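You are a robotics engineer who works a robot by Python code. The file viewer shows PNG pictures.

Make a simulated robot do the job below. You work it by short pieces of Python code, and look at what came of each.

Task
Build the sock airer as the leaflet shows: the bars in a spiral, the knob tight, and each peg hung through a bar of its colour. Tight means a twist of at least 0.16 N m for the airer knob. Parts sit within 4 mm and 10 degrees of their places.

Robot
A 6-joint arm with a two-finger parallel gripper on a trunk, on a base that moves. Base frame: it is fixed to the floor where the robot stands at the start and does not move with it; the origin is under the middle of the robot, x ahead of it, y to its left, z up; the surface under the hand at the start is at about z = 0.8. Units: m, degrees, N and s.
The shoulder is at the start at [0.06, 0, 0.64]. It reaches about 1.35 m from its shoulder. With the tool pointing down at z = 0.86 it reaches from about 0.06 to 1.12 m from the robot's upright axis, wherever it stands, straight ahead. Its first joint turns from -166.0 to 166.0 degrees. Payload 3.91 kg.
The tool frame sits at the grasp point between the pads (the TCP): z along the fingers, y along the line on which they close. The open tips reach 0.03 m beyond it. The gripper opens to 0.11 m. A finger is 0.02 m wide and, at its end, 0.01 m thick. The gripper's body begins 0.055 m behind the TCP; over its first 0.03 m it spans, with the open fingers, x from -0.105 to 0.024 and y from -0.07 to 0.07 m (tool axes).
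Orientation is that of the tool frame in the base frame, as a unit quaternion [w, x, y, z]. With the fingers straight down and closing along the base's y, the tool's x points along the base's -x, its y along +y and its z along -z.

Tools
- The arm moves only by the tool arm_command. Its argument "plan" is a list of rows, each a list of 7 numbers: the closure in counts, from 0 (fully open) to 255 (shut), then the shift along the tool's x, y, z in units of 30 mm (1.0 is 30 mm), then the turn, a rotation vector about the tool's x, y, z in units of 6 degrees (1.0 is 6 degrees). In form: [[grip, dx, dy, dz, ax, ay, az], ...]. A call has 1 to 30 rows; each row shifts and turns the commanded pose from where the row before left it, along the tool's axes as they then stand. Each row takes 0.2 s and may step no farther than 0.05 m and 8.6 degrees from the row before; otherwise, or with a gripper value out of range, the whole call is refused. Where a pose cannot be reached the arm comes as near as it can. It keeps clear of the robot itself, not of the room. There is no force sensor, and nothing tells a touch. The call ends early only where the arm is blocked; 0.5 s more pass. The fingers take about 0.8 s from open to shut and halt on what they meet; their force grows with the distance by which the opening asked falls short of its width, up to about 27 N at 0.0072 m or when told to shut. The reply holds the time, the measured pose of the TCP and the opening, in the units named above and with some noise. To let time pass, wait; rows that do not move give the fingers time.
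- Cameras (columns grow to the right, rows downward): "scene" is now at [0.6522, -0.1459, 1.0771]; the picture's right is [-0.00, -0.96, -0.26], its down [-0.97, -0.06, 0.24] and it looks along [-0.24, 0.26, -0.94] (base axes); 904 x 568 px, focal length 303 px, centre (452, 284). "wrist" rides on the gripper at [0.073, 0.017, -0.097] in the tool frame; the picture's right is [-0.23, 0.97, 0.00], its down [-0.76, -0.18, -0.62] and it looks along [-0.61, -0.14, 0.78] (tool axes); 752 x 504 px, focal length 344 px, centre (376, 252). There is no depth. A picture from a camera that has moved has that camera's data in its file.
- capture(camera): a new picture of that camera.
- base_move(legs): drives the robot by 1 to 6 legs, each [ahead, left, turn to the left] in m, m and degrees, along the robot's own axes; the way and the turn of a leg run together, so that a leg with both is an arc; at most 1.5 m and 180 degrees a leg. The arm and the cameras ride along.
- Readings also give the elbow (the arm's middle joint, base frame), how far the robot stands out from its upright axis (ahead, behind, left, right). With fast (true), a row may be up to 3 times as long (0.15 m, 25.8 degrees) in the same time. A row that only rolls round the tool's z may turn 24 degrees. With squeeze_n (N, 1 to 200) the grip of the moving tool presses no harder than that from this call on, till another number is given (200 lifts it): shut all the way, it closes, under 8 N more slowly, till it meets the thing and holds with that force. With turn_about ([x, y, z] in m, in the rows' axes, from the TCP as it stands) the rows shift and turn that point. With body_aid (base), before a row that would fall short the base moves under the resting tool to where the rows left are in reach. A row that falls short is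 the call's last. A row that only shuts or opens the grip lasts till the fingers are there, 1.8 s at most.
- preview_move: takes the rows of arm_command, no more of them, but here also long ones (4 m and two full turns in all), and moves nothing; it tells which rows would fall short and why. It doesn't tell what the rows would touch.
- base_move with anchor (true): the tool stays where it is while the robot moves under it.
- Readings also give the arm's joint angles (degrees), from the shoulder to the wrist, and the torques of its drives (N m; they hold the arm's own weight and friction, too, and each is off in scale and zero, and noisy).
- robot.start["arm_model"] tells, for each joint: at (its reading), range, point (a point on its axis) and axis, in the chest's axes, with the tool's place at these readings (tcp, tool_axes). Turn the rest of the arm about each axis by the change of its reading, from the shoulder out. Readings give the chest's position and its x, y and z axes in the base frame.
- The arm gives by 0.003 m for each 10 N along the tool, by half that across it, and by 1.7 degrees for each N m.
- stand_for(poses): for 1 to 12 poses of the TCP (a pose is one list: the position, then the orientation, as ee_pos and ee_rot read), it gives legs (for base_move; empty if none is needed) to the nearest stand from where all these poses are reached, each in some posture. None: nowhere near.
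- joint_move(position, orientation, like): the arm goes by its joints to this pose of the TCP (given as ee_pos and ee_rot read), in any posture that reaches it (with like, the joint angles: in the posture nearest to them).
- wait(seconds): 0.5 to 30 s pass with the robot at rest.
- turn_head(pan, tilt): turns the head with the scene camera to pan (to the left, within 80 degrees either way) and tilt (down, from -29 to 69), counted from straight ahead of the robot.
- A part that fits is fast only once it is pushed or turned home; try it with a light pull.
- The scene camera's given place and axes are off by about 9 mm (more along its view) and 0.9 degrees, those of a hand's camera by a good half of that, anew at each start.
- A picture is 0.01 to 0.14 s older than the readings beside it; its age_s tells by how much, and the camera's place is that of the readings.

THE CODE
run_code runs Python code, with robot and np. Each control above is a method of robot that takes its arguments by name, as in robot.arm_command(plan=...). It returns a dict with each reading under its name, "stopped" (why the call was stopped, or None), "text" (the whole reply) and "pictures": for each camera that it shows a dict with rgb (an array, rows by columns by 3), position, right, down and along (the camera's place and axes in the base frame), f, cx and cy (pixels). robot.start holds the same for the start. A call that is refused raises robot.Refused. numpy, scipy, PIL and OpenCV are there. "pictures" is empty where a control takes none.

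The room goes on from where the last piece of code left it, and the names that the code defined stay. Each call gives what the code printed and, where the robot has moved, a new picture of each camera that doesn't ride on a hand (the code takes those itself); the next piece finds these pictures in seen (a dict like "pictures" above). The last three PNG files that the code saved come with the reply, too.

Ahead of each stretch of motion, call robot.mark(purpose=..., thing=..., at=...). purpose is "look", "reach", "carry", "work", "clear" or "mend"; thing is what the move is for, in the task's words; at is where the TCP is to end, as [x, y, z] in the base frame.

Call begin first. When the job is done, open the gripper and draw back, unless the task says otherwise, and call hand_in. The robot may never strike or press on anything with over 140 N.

Request:
begin()

```text
The code runs in /workdir/runs/start0.
time_s: 0.0
ee_pos: [0.5658, -0.1736, 1.0493]
ee_rot: [0.0, 0.0, 1.0, 0.0]
finger_gap: 0.1102
joint angles: [18.9, -5.9, 0.0, 98.5, 0.0, 87.3, -18.9]
joint torques: [-0.74, -9.21, -0.18, -13.68, 0.19, -0.15, 0.04]
elbow: [0.0468, 0.0074, 1.2352]
robot x, y, heading: [0.0012, 0.0036, -0.1]
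stands out: [0.687, 0.305, 0.305, 0.305]
chest position: [0.0619, 0.0009, 0.6391]
chest axes: [[1.0, 0.0, -0.0024], [0.0, 1.0, 0.0005], [0.0024, -0.0005, 1.0]]
head pan, tilt: [15.3, 14.1]
at 0 s; pictures: scene
```

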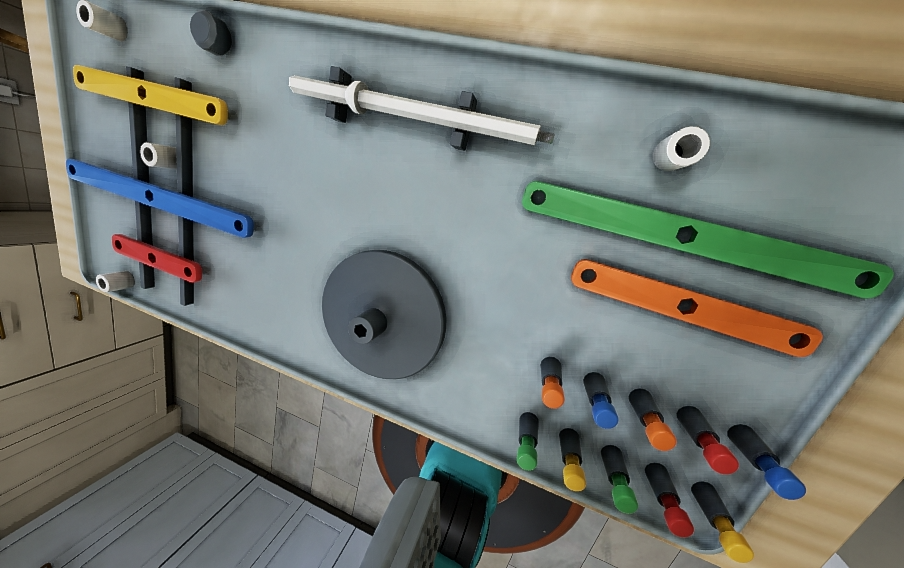

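```python
import pprint
s=robot.start
for k,v in s.items():
    if k!='pictures': print(k, ':', v)
for c,p in s['pictures'].items():
    print(c,{k:(v if k!='rgb' else v.shape) for k,v in p.items()})
from PIL import Image
r=robot.capture(camera='wrist')
print(r['text'])
for c,p in r['pictures'].items():
    print(c,{k:(v if k!='rgb' else v.shape) for k,v in p.items()})
    Image.fromarray(p['rgb']).save('w0.png')
print([m for m in dir(robot) if not m.startswith('_')])
```

```text
stopped : None
text : time_s: 0.0
ee_pos: [0.5658, -0.1736, 1.0493]
ee_rot: [0.0, 0.0, 1.0, 0.0]
finger_gap: 0.1102
joint angles: [18.9, -5.9, 0.0, 98.5, 0.0, 87.3, -18.9]
joint torques: [-0.74, -9.21, -0.18, -13.68, 0.19, -0.15, 0.04]
elbow: [0.0468, 0.0074, 1.2352]
robot x, y, heading: [0.0012, 0.0036, -0.1]
stands out: [0.687, 0.305, 0.305, 0.305]
chest position: [0.0619, 0.0009, 0.6391]
chest axes: [[1.0, 0.0, -0.0024], [0.0, 1.0, 0.0005], [0.0024, -0.0005, 1.0]]
head pan, tilt: [15.3, 14.1]
time_s : 0.0
ee_pos : [0.5658, -0.1736, 1.0493]
ee_rot : [0.0, 0.0, 1.0, 0.0]
finger_gap : 0.1102
joint angles : [18.9, -5.9, 0.0, 98.5, 0.0, 87.3, -18.9]
joint torques : [-0.74, -9.21, -0.18, -13.68, 0.19, -0.15, 0.04]
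elbow : [0.0468, 0.0074, 1.2352]
robot x, y, heading : [0.0012, 0.0036, -0.1]
stands out : [0.687, 0.305, 0.305, 0.305]
chest position : [0.0619, 0.0009, 0.6391]
chest axes : [[1.0, 0.0, -0.0024], [0.0, 1.0, 0.0005], [0.0024, -0.0005, 1.0]]
head pan, tilt : [15.3, 14.1]
arm_model : {'at': [18.92, -5.9, 0.0, 98.45, 0.01, 87.35, -18.92], 'range': [[-164.0, 164.0], [-84.0, 118.0], [0.0, 0.0], [2.0, 147.0], [-164.0, 164.0], [-115.0, 115.0], [-172.0, 172.0]], 'point': [[-0.0012, 0.0003, -0.1493], [-0.0016, 0.0003, 0.0007], [-0.0193, 0.0063, 0.1775], [-0.0171, 0.0055, 0.595], [0.1502, -0.0519, 0.6339], [0.5019, -0.1724, 0.6182], [0.5022, -0.1725, 0.5482]], 'axis': [[0.0024, -0.0005, -1.0], [0.3242, 0.946, 0.0003], [0.0, 0.0, 0.0], [0.3242, 0.946, 0.0003], [0.9452, -0.3239, -0.0421], [0.3242, 0.946, 0.0004], [0.0041, -0.0009, -1.0]], 'slides': [False, False, False, False, False, False, False], 'tcp': [0.5027, -0.1726, 0.4132], 'tool_axes': [[-1.0, -0.0001, -0.0041], [-0.0001, 1.0, -0.0009], [0.0041, -0.0009, -1.0]]}
scene {'position': array([ 0.6522, -0.1459,  1.0771]), 'right': array([-1.000e-04, -9.647e-01, -2.632e-01]), 'down': array([-0.9698, -0.064 ,  0.2353]), 'along': array([-0.2438,  0.2553, -0.9356]), 'f': 302.9, 'cx': 452.0, 'cy': 284.0, 'age_s': 0.031, 'rgb': (568, 904, 3)}
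wrist {'position': array([ 0.4953, -0.1563,  1.1466]), 'right': array([ 2.260e-01,  9.742e-01, -9.000e-04]), 'down': array([ 0.7625, -0.1764,  0.6224]), 'along': array([ 0.6061, -0.1414, -0.7826]), 'f': 344.1, 'cx': 376.0, 'cy': 252.0, 'age_s': 0.028, 'rgb': (504, 752, 3)}
taken
wrist {'position': array([ 0.4953, -0.1563,  1.1466]), 'right': array([ 2.260e-01,  9.742e-01, -9.000e-04]), 'down': array([ 0.7625, -0.1764,  0.6224]), 'along': array([ 0.6061, -0.1414, -0.7826]), 'f': 344.1, 'cx': 376.0, 'cy': 252.0, 'age_s': 0.028, 'rgb': (504, 752, 3)}
['Refused', 'start']
at 0 s; pictures: w0.png
```

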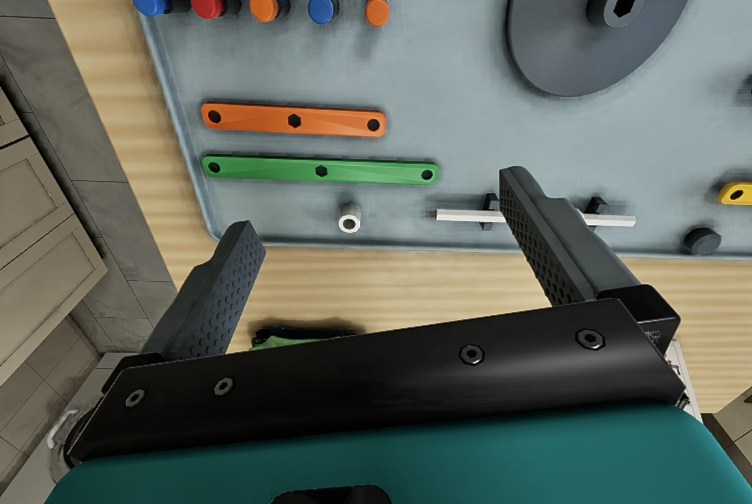

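```python
S0=robot.start['pictures']['scene']; W0=r['pictures']['wrist']
Image.fromarray(S0['rgb']).resize((1808,1136),Image.LANCZOS).save('s0.png')
robot.mark(purpose='look',thing='leaflet',at=[0.5658,-0.1736,1.0493])
r=robot.turn_head(pan=15.3,tilt=-15)
print(r['text'])
for c,p in r['pictures'].items():
    print(c,{k:(v if k!='rgb' else v.shape) for k,v in p.items()})
```

```text
time_s: 1.3
ee_pos: [0.5658, -0.1731, 1.0491]
ee_rot: [-0.001, 0.0, 1.0, 0.0]
finger_gap: 0.1102
joint angles: [18.9, -5.9, 0.0, 98.5, 0.0, 87.4, -18.9]
joint torques: [-1.53, -9.99, 0.17, -13.47, 0.17, -0.28, 0.05]
elbow: [0.0468, 0.0074, 1.2352]
robot x, y, heading: [0.0012, 0.0036, -0.1]
stands out: [0.716, 0.305, 0.305, 0.305]
chest position: [0.0619, 0.0009, 0.6391]
chest axes: [[1.0, 0.0, -0.0024], [0.0, 1.0, 0.0005], [0.0024, -0.0005, 1.0]]
head pan, tilt: [15.3, -15.0]
at 1 s; pictures: scene, s0.png
```

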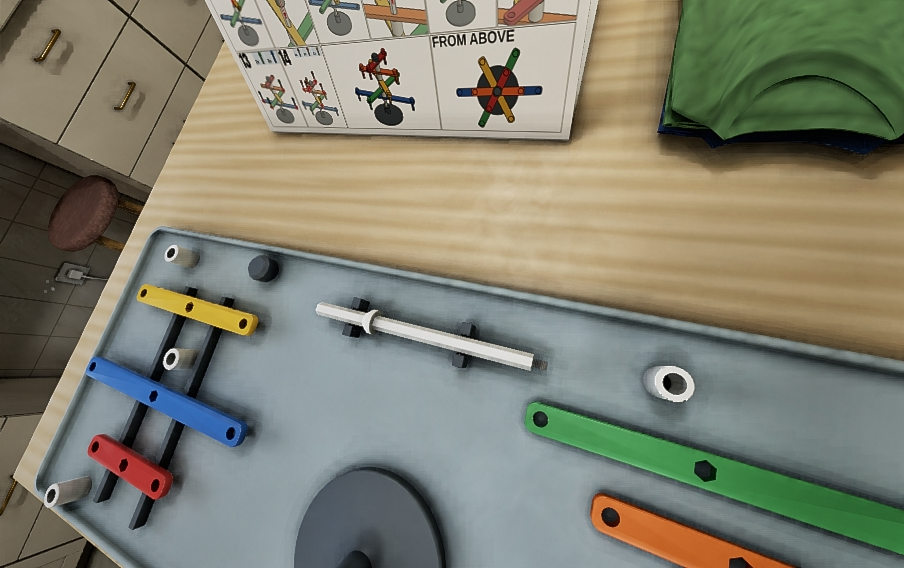

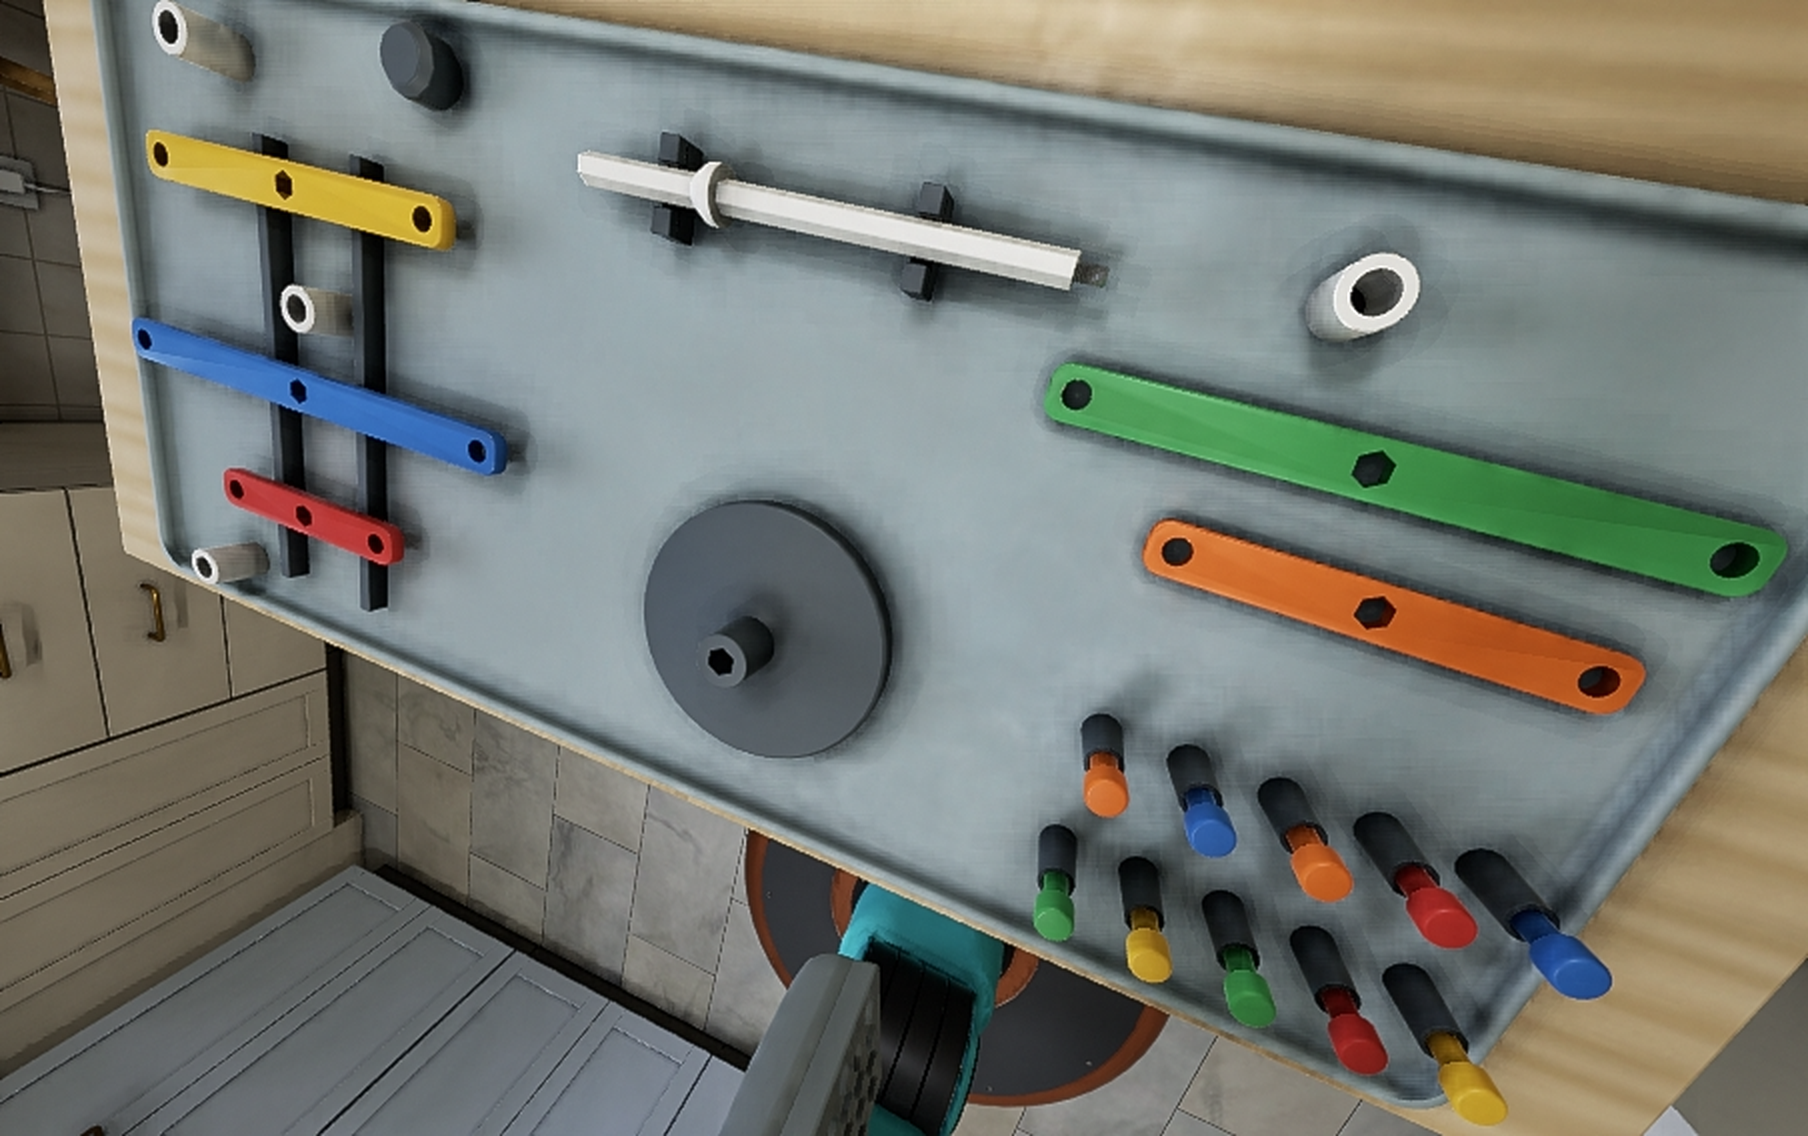

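```python
S1=seen['scene']
print({k:(v if k!='rgb' else v.shape) for k,v in S1.items()})
r=robot.turn_head(pan=15.3,tilt=-29)
print(r['text'])
S2=robot.capture(camera='scene')['pictures']['scene']
print({k:(v if k!='rgb' else v.shape) for k,v in S2.items()})
```

```text
{'position': array([ 0.7037, -0.1488,  1.0892]), 'right': array([-4.000e-04, -9.646e-01, -2.636e-01]), 'down': array([-0.9666,  0.068 , -0.2472]), 'along': array([ 0.2564,  0.2547, -0.9324]), 'f': 302.9, 'cx': 452.0, 'cy': 284.0, 'age_s': 0.041, 'rgb': (568, 904, 3)}
time_s: 2.5
ee_pos: [0.5658, -0.1731, 1.0491]
ee_rot: [-0.001, 0.0, 1.0, 0.0]
finger_gap: 0.1102
joint angles: [18.9, -5.9, 0.0, 98.5, 0.0, 87.4, -18.9]
joint torques: [-0.75, -9.75, -0.26, -13.75, 0.1, -0.28, 0.03]
elbow: [0.0468, 0.0074, 1.2352]
robot x, y, heading: [0.0012, 0.0036, -0.1]
stands out: [0.731, 0.305, 0.305, 0.305]
chest position: [0.0619, 0.0009, 0.6391]
chest axes: [[1.0, 0.0, -0.0024], [0.0, 1.0, 0.0005], [0.0024, -0.0005, 1.0]]
head pan, tilt: [15.3, -28.6]
{'position': array([ 0.7242, -0.1526,  1.1032]), 'right': array([-4.000e-04, -9.646e-01, -2.636e-01]), 'down': array([-0.8792,  0.1259, -0.4595]), 'along': array([ 0.4765,  0.2316, -0.8481]), 'f': 302.9, 'cx': 452.0, 'cy': 284.0, 'age_s': 0.038, 'rgb': (568, 904, 3)}
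at 2 s; pictures: scene
```

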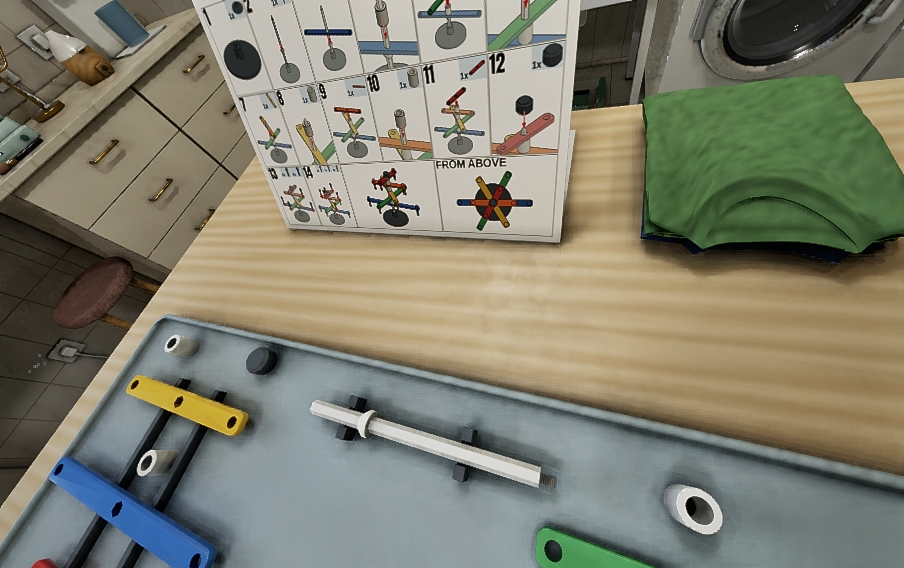

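```python
import cv2
def crop(p,x0,y0,x1,y1,k,name):
    a=p['rgb'] if isinstance(p,dict) else p
    im=Image.fromarray(a[y0:y1,x0:x1]).resize((int((x1-x0)*k),int((y1-y0)*k)),Image.LANCZOS); im.save(name)
# average several captures
def avg(cam,n=6):
    ps=[robot.capture(camera=cam)['pictures'][cam] for i in range(n)]
    p=dict(ps[-1]); p['rgb']=np.mean([q['rgb'].astype(float) for q in ps],0).round().astype(np.uint8)
    return p
S2=avg('scene')
crop(S2,190,0,600,250,4,'a.png')
crop(S1,190,0,620,150,4,'b.png')
```

```text
at 2 s; pictures: a.png, b.png
```

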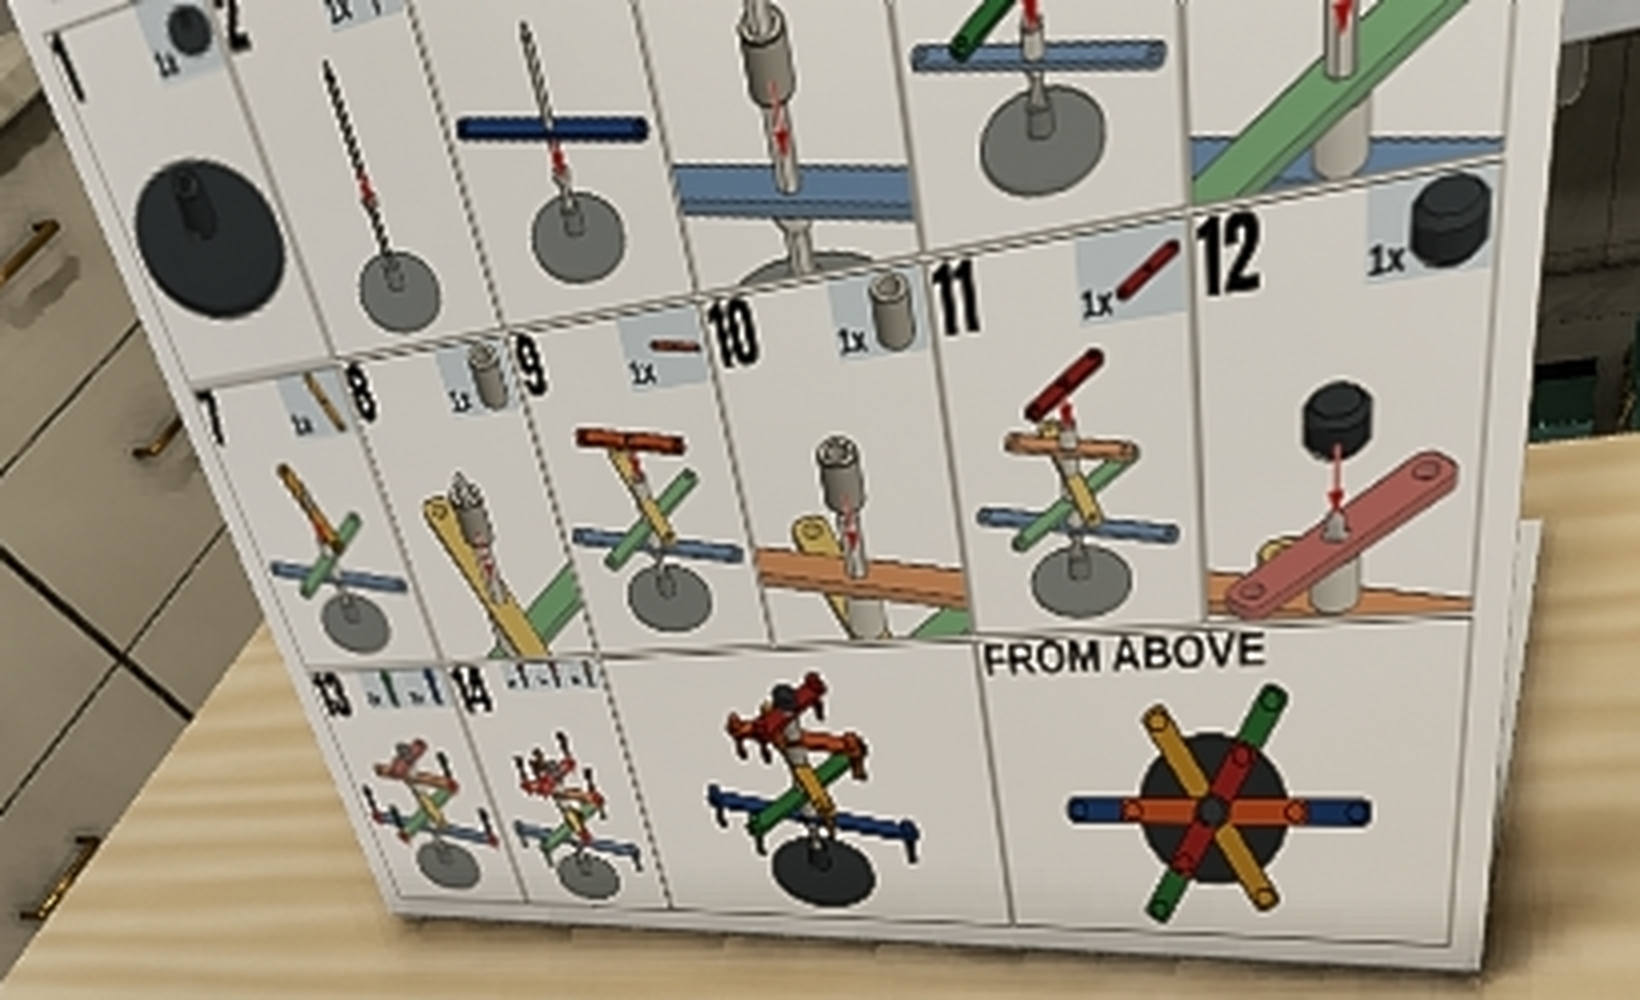

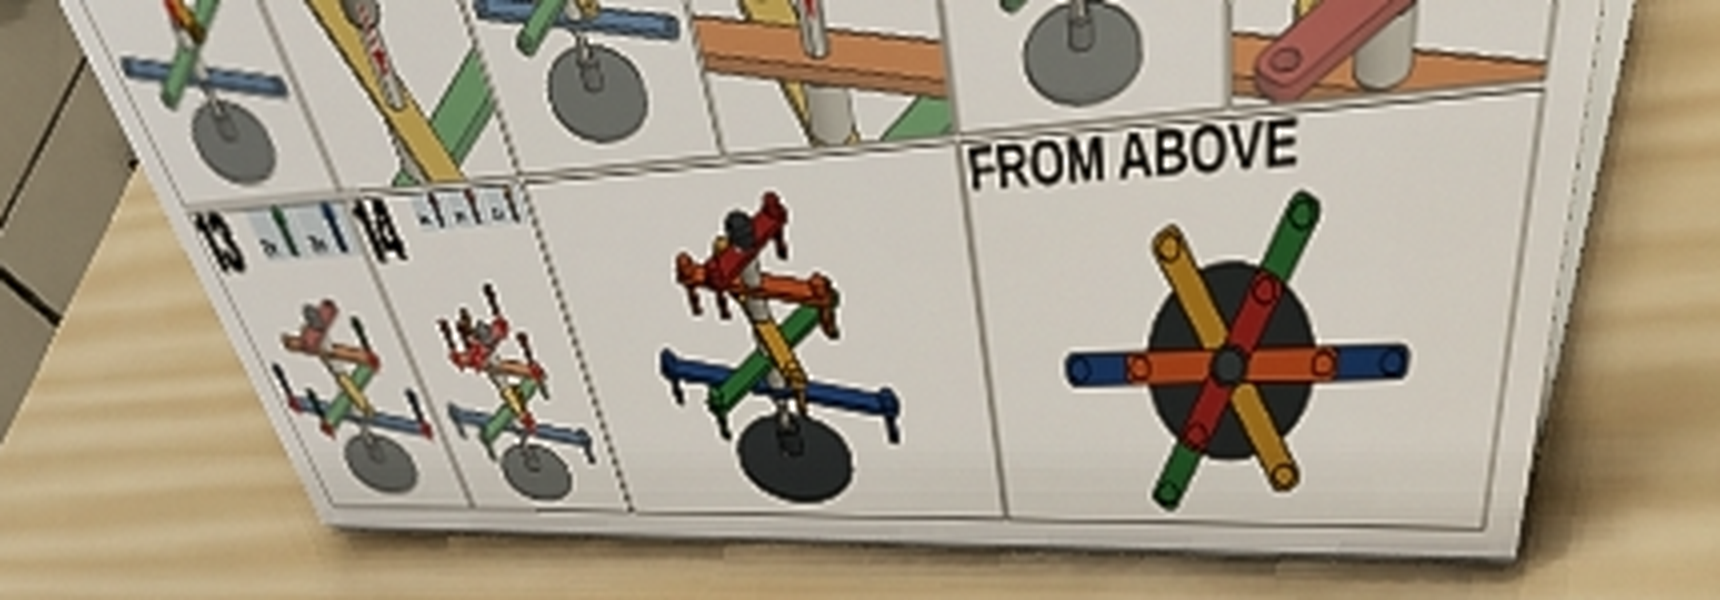

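```python
W0=avg('wrist')
crop(S0,270,50,580,170,5,'a.png')
crop(S1,290,280,570,400,5,'b.png')
crop(W0,120,0,752,270,3,'c.png')
```

```text
at 2 s; pictures: a.png, b.png, c.png
```

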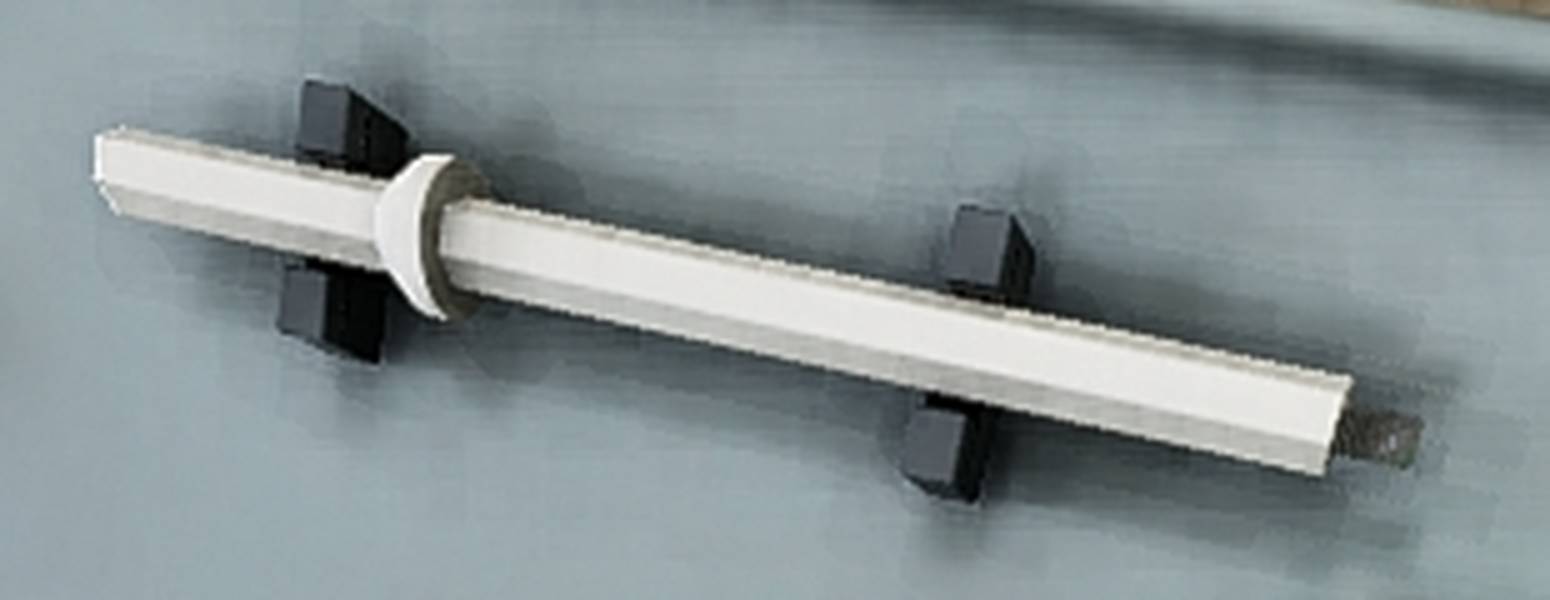

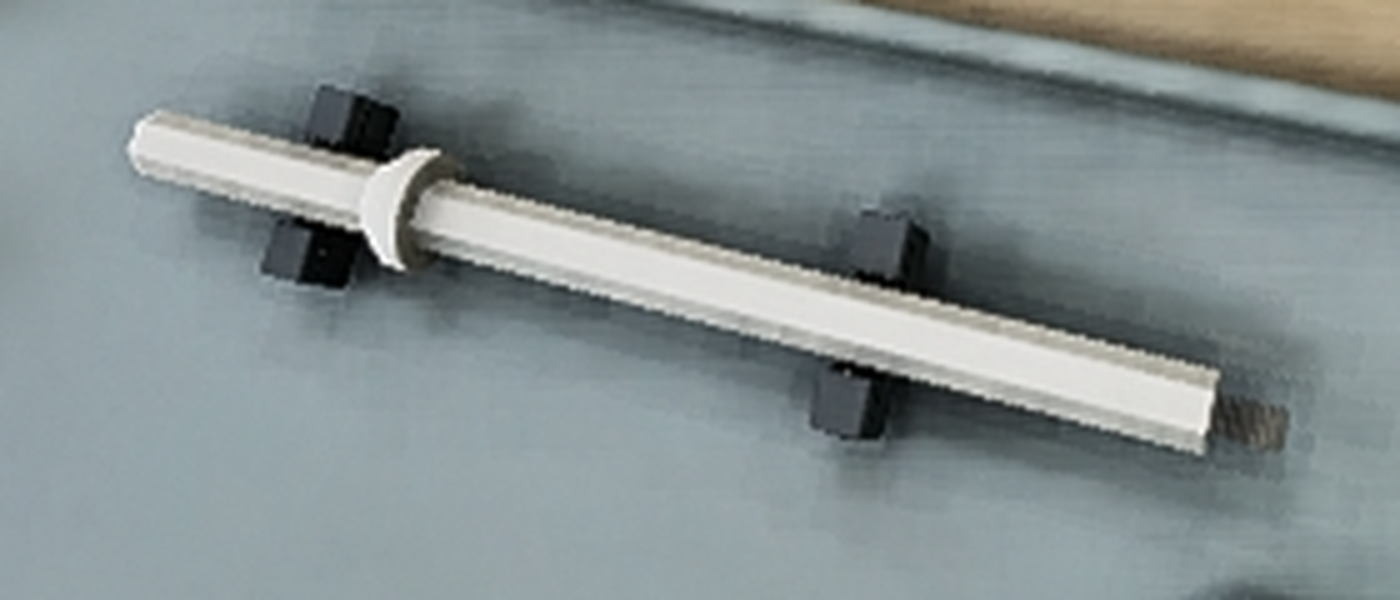

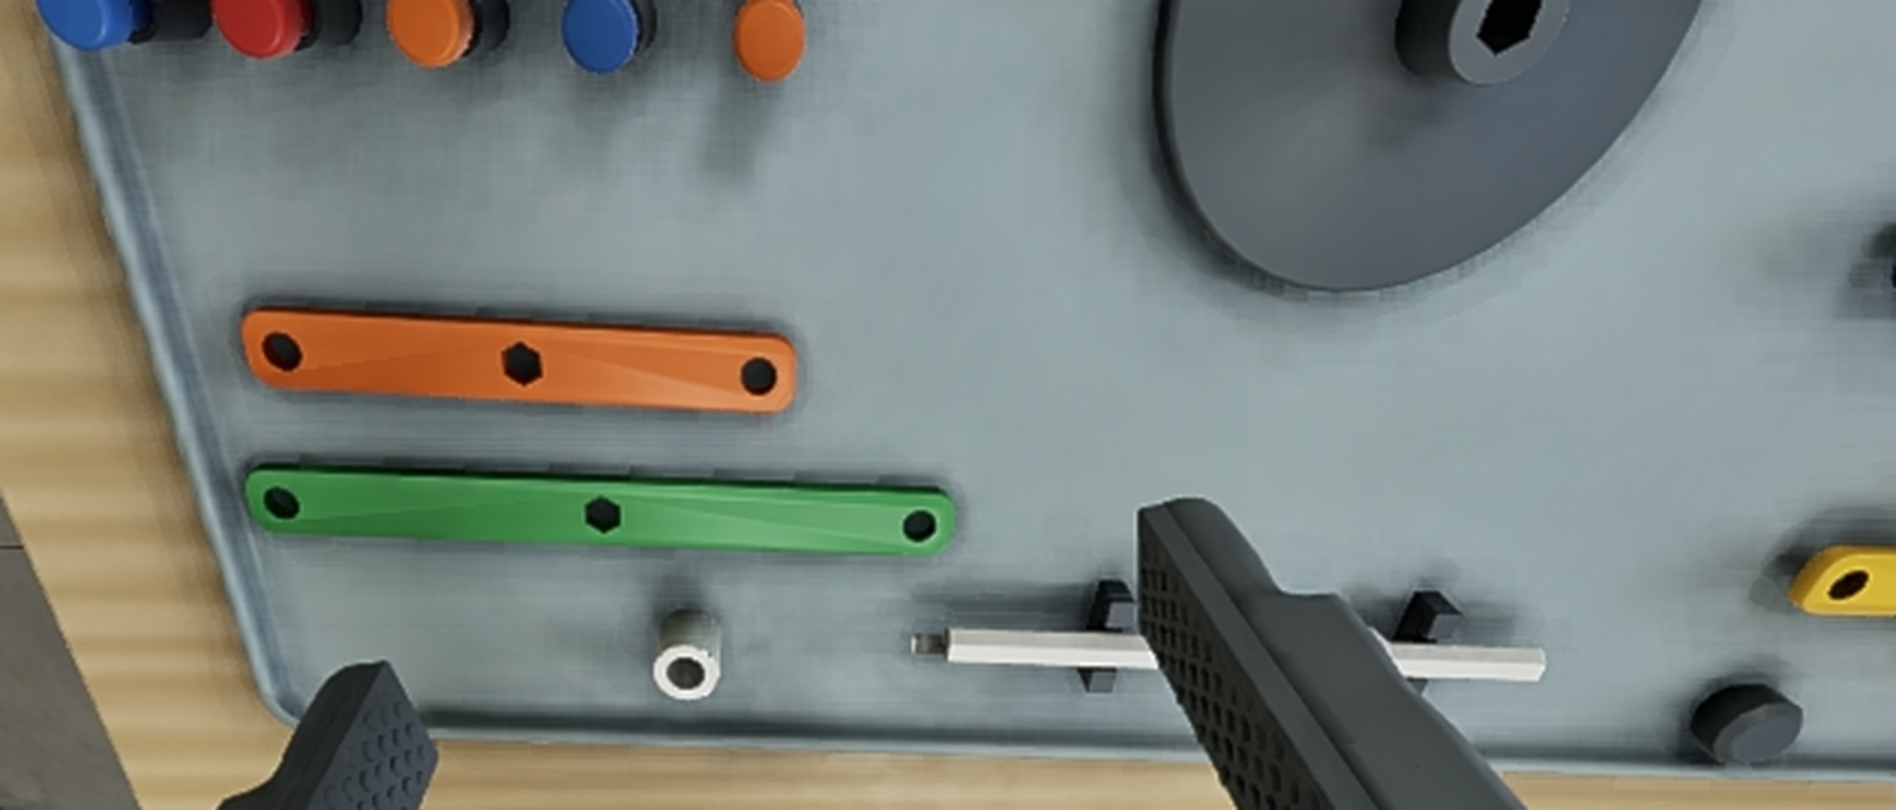

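```python
from scipy.spatial.transform import Rotation as Rot, Slerp
from scipy.optimize import least_squares
from scipy import ndimage as ndi
np.set_printoptions(precision=4,suppress=True,linewidth=160)
def q2R(q): return Rot.from_quat([q[1],q[2],q[3],q[0]]).as_matrix()
def R2q(R):
    q=Rot.from_matrix(R).as_quat(); return [q[3],q[0],q[1],q[2]]
def rv(v): return Rot.from_rotvec(np.radians(v)).as_matrix()
def Rz(a): return rv([0,0,a])
def Rx(a): return rv([a,0,0])
def Ry(a): return rv([0,a,0])
RD=np.diag([-1.,1,-1])
CAL={'scene':np.zeros(6),'wrist':np.zeros(6)}
def camof(p,cal=None):
    c=(cal or CAL)[p['cam']]
    R=np.array([p['right'],p['down'],p['along']]).T
    R=Rot.from_matrix(R).as_matrix()
    C=np.array(p['position'])+R@c[:3]; R=R@rv(c[3:])
    d=p.get('dpose')
    if d is not None:
        o=p['ee']; Q=rv(d[3:]); C=o+Q@(C-o)+d[:3]; R=Q@R
    return C,R
def proj(p,X,cal=None):
    C,R=camof(p,cal); Y=(np.asarray(X)-C)@R
    return np.stack([p['cx']+p['f']*Y[...,0]/Y[...,2],p['cy']+p['f']*Y[...,1]/Y[...,2]],-1)
def ray(p,uv,cal=None):
    C,R=camof(p,cal); uv=np.asarray(uv,float)
    d=np.stack([(uv[...,0]-p['cx'])/p['f'],(uv[...,1]-p['cy'])/p['f'],np.ones(uv.shape[:-1])],-1)@R.T
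    return C,d/np.linalg.norm(d,axis=-1,keepdims=True)
def onz(p,uv,z):
    C,d=ray(p,uv); return C+d*((z-C[2])/d[...,2])[...,None]
def tri(obs):
    A=np.zeros((3,3));b=np.zeros(3)
    for p,uv in obs:
        C,d=ray(p,uv); M=np.eye(3)-np.outer(d,d); A+=M;b+=M@C
    X=np.linalg.solve(A,b); return X,[np.linalg.norm(proj(p,X)-uv).round(1) for p,uv in obs]
for p in (S0,S1,S2): p['cam']='scene'
W0['cam']='wrist'
for p in (S0,S1,S2,W0): p['ee']=np.array([0.5658,-0.1733,1.0492]); p['eR']=RD.copy()
# pixel convention: continuous coords, pixel centre = index+0.5
def blob(p,uv,r=14):
    a=p['rgb'].astype(float).max(2)
    x,y=int(uv[0]),int(uv[1]); x0,y0=max(x-r,0),max(y-r,0)
    k=4
    w=cv2.resize(a[y0:y+r+1,x0:x+r+1],None,fx=k,fy=k,interpolation=cv2.INTER_LINEAR)
    cy_,cx_=(y-y0)*k+2,(x-x0)*k+2
    lo=w[cy_-4:cy_+5,cx_-4:cx_+5].mean()
    hi=np.percentile(w,75)
    for it in range(3):
        m=w<(lo+hi)/2+0.08*(hi-lo)
        l,n=ndi.label(m); m=ndi.binary_fill_holes(l==l[cy_,cx_])
        ring=ndi.binary_dilation(m,iterations=9)&~ndi.binary_dilation(m,iterations=6)
        hi=np.median(w[ring]); lo=np.median(w[m])
    yy,xx=np.nonzero(m)
    return np.array([x0+(xx.mean()+.5)/k,y0+(yy.mean()+.5)/k]),m.sum()/k/k
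OBS={}
def add(p,name,d):
    for k,uv in d.items():
        c,A=blob(p,uv); OBS.setdefault(k,[]).append((p,c)); print(name,k,c.round(1),round(A))
add(S0,'S0',dict(gL=(538,197),gC=(687,234),gR=(867,280),oL=(589,276),oC=(687,306),oR=(800,340),yL=(80,77),yC=(142,92),yR=(211,109),bL=(72,170),bC=(149,195),bR=(239,225),rL=(118,244),rC=(152,257),rR=(188,271)))
add(S1,'S1',dict(gL=(541,419),gC=(705,470),oL=(610,517),yL=(145,293),yC=(189,306),yR=(245,323),bL=(93,366),bC=(153,397),bR=(230,432),rL=(95,446),rC=(123,465),rR=(156,484)))
add(S2,'S2',dict(gL=(553,551),yL=(135,385),yC=(178,402),yR=(232,422),bL=(59,467),bC=(117,509),bR=(200,560)))
add(W0,'W0',dict(gL=(426,175),gC=(321,171),gR=(214,167),oL=(373,125),oC=(294,121),oR=(214,117),yR=(736,195)))
for k,o in OBS.items():
    if len(o)>1: print(k,*tri(o))
```

```text
S0 gL [538.4 197.5] 184
S0 gC [686.8 234.7] 292
S0 gR [867.3 280.1] 341
S0 oL [588.7 275.9] 177
S0 oC [687.6 306.4] 249
S0 oR [799.5 340.8] 262
S0 yL [80.4 77.3] 66
S0 yC [141.9  92.5] 91
S0 yR [211.  109.6] 96
S0 bL [ 72.3 169.7] 50
S0 bC [149.2 195.6] 70
S0 bR [238.5 225.7] 76
S0 rL [118.3 244.8] 48
S0 rC [152.  257.9] 61
S0 rR [187.8 272. ] 57
S1 gL [540.4 419.4] 198
S1 gC [705.4 471. ] 370
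S1 oL [610.6 517.3] 284
S1 yL [143.8 293.1] 39
S1 yC [189.5 307.2] 59
S1 yR [243.1 323.8] 66
S1 bL [ 92.7 366.6] 44
S1 bC [153.5 396.2] 72
S1 bR [230.7 433.5] 90
S1 rL [ 95.2 446.9] 62
S1 rC [123.6 465.2] 84
S1 rR [155.2 485.6] 84
S2 gL [553.4 551.2] 312
S2 yL [134.9 384.7] 46
S2 yC [178.7 401.9] 71
S2 yR [231.7 422.4] 82
S2 bL [ 58.8 469.6] 62
S2 bC [117.  509.2] 106
S2 bR [195.7 561.4] 129
W0 gL [426.5 175.4] 92
W0 gC [321.  171.6] 110
W0 gR [213.8 167.8] 97
W0 oL [372.9 125.5] 122
W0 oC [294.1 121.3] 142
W0 oR [214.1 117.2] 128
W0 yR [736.2 195.1] 84
gL [ 0.6609 -0.146   0.8206] [np.float64(1.2), np.float64(2.7), np.float64(3.6), np.float64(4.7)]
gC [ 0.6335 -0.2496  0.8216] [np.float64(1.3), np.float64(6.4), np.float64(4.3)]
gR [ 0.6058 -0.3532  0.8203] [np.float64(7.4), np.float64(2.8)]
oL [ 0.5997 -0.1876  0.8215] [np.float64(1.8), np.float64(5.1), np.float64(4.9)]
oC [ 0.5799 -0.2564  0.8215] [np.float64(5.1), np.float64(3.3)]
oR [ 0.5602 -0.3276  0.8207] [np.float64(7.0), np.float64(3.6)]
yL [0.8011 0.3816 0.8017] [np.float64(0.3), np.float64(0.2), np.float64(0.1)]
yC [0.775  0.2802 0.8064] [np.float64(0.1), np.float64(0.2), np.float64(0.2)]
yR [0.7468 0.1628 0.8287] [np.float64(5.5), np.float64(1.9), np.float64(2.0), np.float64(6.1)]
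bL [0.7007 0.4445 0.8018] [np.float64(0.0), np.float64(0.2), np.float64(0.3)]
bC [0.6664 0.3035 0.8084] [np.float64(0.3), np.float64(0.2), np.float64(0.6)]
bR [0.6331 0.1697 0.8128] [np.float64(0.5), np.float64(0.1), np.float64(0.7)]
rL [0.6046 0.3893 0.8045] [np.float64(0.2), np.float64(0.2)]
rC [0.5902 0.3249 0.8083] [np.float64(0.3), np.float64(0.3)]
rR [0.5759 0.263  0.8114] [np.float64(0.3), np.float64(0.4)]
at 2 s; pictures: none, as the robot has not moved
```

```python
def unit(a): return np.array([np.cos(np.radians(a)),np.sin(np.radians(a)),0])
BARS='gobyr'
def barpts(x):
    P={}
    for i,b in enumerate(BARS):
        cx,cy,a,h=x[2+4*i:6+4*i]; z=x[0] if b in 'go' else x[1]
        c=np.array([cx,cy,z]); P[b+'C']=c; P[b+'L']=c+h*unit(a); P[b+'R']=c-h*unit(a)
    return P
x0=np.r_[0.82,0.83, .6335,-.25,75,.107, .58,-.256,75,.073, .666,.28,75,.13, .775,.26,75,.09, .59,.30,75,.055, np.zeros(12)]
def res(x):
    cal={'scene':x[22:28],'wrist':x[28:34]}; P=barpts(x); r=[]
    for k,o in OBS.items():
        for p,uv in o: r+=list((proj(p,P[k],cal)-uv)/0.4)
    r+=list(x[22:28]/[.005,.005,.008,.6,.6,.6])+list(x[28:34]/[.003,.003,.005,.35,.35,.35])
    return np.array(r)
sol=least_squares(res,x0,loss='soft_l1',x_scale='jac'); x=sol.x
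print(x[:2],x[2:22].reshape(5,4),x[22:28],x[28:34],np.sqrt(np.mean(sol.fun**2)),sep='\n')
print(np.sqrt(np.diag(np.linalg.inv(sol.jac.T@sol.jac)))[[0,1,2,3,*range(22,34)]])
CAL['scene']=x[22:28].copy(); CAL['wrist']=x[28:34].copy(); XB=x[:22].copy()
crop(S0,310,240,460,390,7,'a.png'); crop(S0,500,345,820,568,5,'b.png'); crop(S0,60,0,270,310,4,'c.png')
```

```text
[0.8241 0.8354]
[[ 0.6299 -0.2466 75.0971  0.1085]
 [ 0.5764 -0.2551 74.3179  0.0736]
 [ 0.6671  0.2786 75.1497  0.1261]
 [ 0.7678  0.2545 75.0797  0.0911]
 [ 0.596   0.2987 74.9891  0.0562]]
[-0.0036  0.0054 -0.0038  0.5517 -0.625   0.2789]
[-0.0019  0.0005 -0.0053  0.0291  0.1204 -0.2861]
0.3386638401226732
[0.0091 0.0088 0.0019 0.0038 0.0036 0.001  0.0025 0.3585 0.076  0.0301 0.0033 0.0029 0.0023 0.3277 0.1368 0.16  ]
at 2 s; pictures: a.png, b.png, c.png
```

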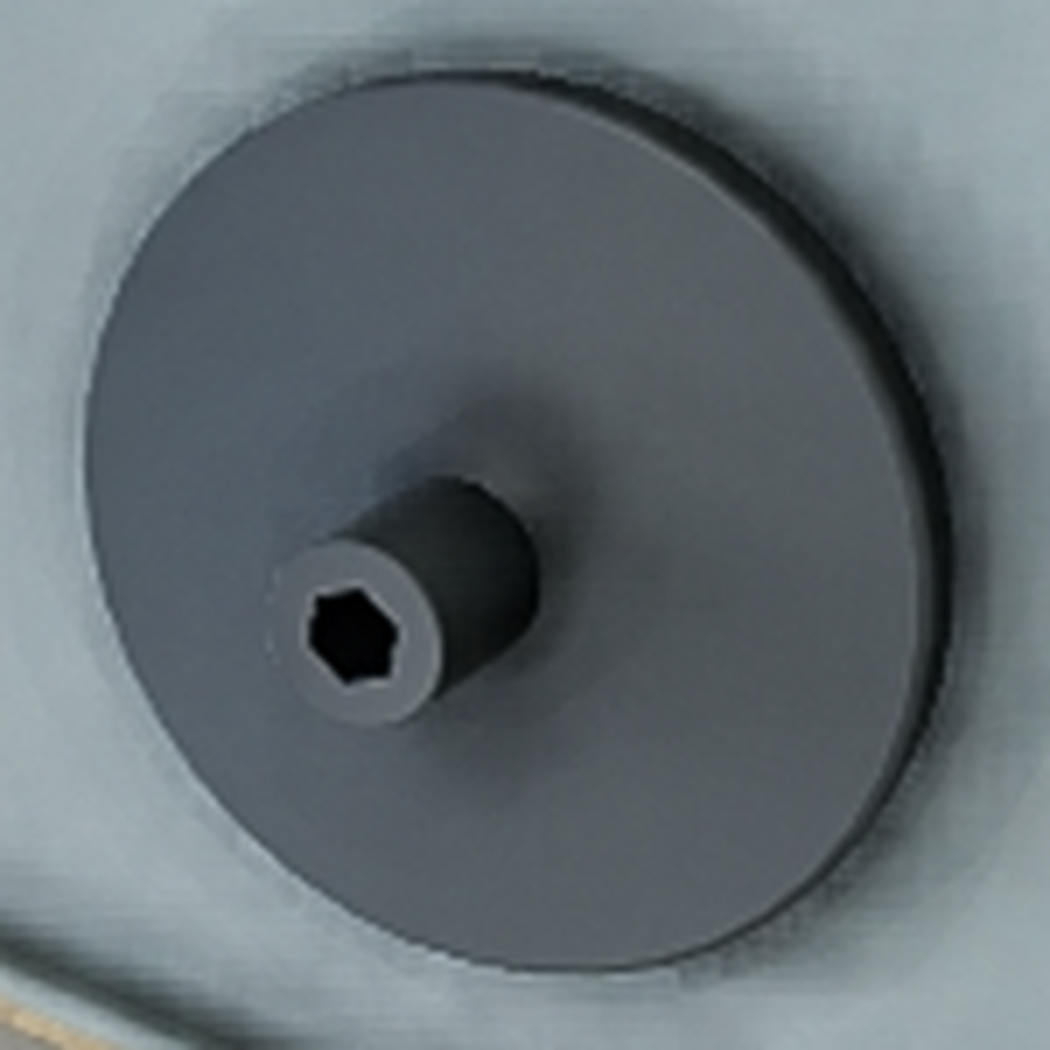

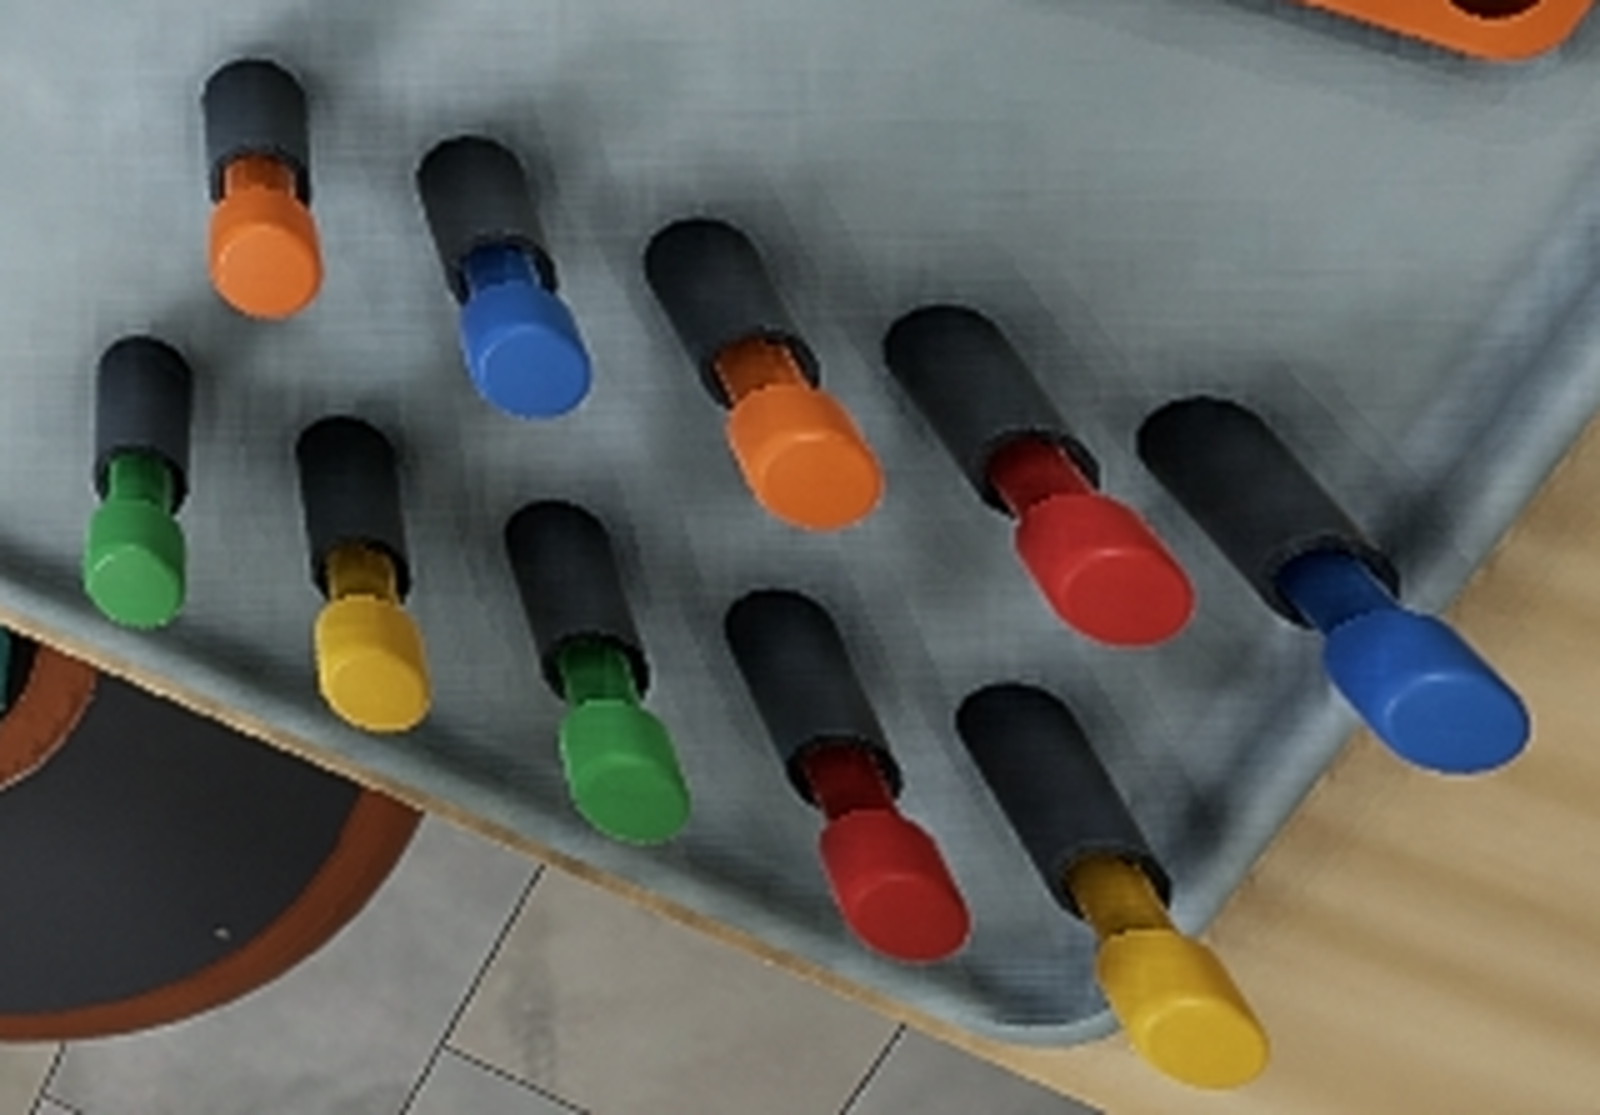

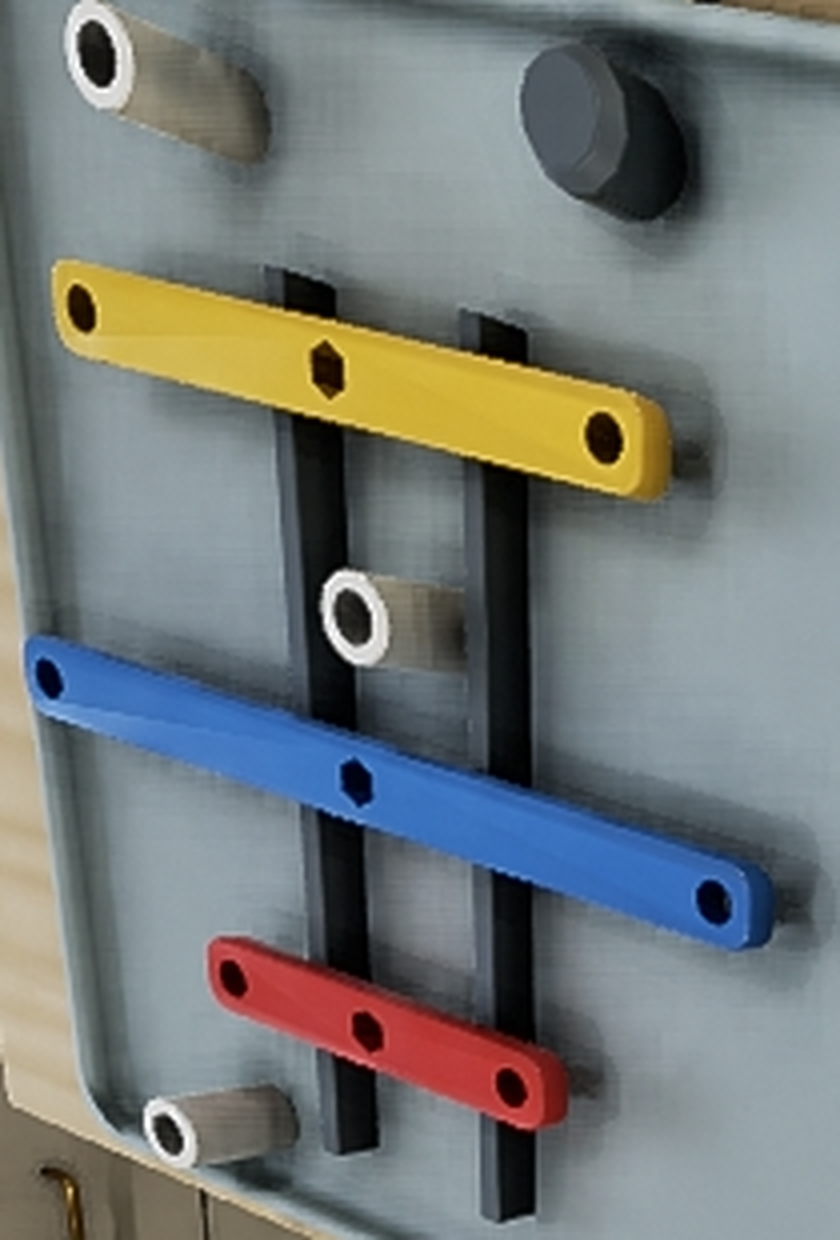

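```python
def c2(x0,y0,k): return lambda u,v: np.array([x0+u/k,y0+v/k])
a=c2(270,50,5); b=c2(290,280,5); c=c2(120,0,3)
print('stud tip',tri([(S0,a(1418,442)),(S1,b(1286,430)),(W0,c(912,643))]))
print('hex top',tri([(S0,a(1340,428)),(S1,b(1212,413)),(W0,c(947,645))]))
print('bottom',tri([(S0,a(112,170)),(S1,b(143,145)),(W0,c(1540,664))]))
print('collar',tri([(S0,a(455,240)),(S1,b(428,212))]), onz(S0,a(455,240),0.843))
print('socket',tri([(S0,c2(310,240,7)(353,636)),(W0,c(1510,12))]))
print('spacer',tri([(S0,np.array([690,146.5])),(W0,c(686,672))]))
print('knob',tri([(S0,c2(60,0,4)(562,115)),(W0,c(1762,732))]))
print('peg',tri([(S0,c2(500,345,5)(267,268)),(W0,c(769,40))]))
print('peg',tri([(S0,c2(500,345,5)(820,480)),(W0,c(428,20))]))
print('leaflet corners',onz(S2,[289,229],0.81),onz(S2,[560,242],0.81))
print('cradles',onz(S0,a(325,115),0.845),onz(S0,a(302,305),0.845),onz(S0,a(978,245),0.845),onz(S0,a(938,445),0.845))
for p in (S0,S1,S2): print((p['position']-p['ee'])@RD, np.array([p['right'],p['down'],p['along']])@RD)
```

```text
stud tip (array([ 0.6985, -0.1504,  0.8327]), [np.float64(0.4), np.float64(0.4), np.float64(0.5)])
hex top (array([ 0.701 , -0.139 ,  0.8343]), [np.float64(0.3), np.float64(0.1), np.float64(0.2)])
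bottom (array([0.756 , 0.0702, 0.8349]), [np.float64(0.5), np.float64(0.3), np.float64(0.5)])
collar (array([0.7393, 0.0041, 0.8339]), [np.float64(0.1), np.float64(0.1)]) [ 0.736  -0.0012  0.843 ]
socket (array([0.5428, 0.0064, 0.8583]), [np.float64(0.5), np.float64(0.7)])
spacer (array([ 0.6862, -0.232 ,  0.8434]), [np.float64(1.0), np.float64(0.4)])
knob (array([0.811 , 0.1636, 0.8332]), [np.float64(1.4), np.float64(0.9)])
peg (array([ 0.5097, -0.1614,  0.868 ]), [np.float64(0.1), np.float64(0.1)])
peg (array([ 0.4894, -0.2358,  0.8682]), [np.float64(1.7), np.float64(1.4)])
leaflet corners [1.0297 0.2066 0.81  ] [ 0.9222 -0.19    0.81  ]
cradles [0.7551 0.0193 0.845 ] [0.7285 0.0268 0.845 ] [ 0.7265 -0.0873  0.845 ] [ 0.7002 -0.0812  0.845 ]
[-0.0864  0.0274 -0.0279] [[ 0.0001 -0.9647  0.2632]
 [ 0.9698 -0.064  -0.2353]
 [ 0.2438  0.2553  0.9356]]
[-0.1379  0.0245 -0.04  ] [[ 0.0004 -0.9646  0.2636]
 [ 0.9666  0.068   0.2472]
 [-0.2564  0.2547  0.9324]]
[-0.1584  0.0207 -0.054 ] [[ 0.0004 -0.9646  0.2636]
 [ 0.8792  0.1259  0.4595]
 [-0.4765  0.2316  0.8481]]
at 2 s; pictures: none, as the robot has not moved
```

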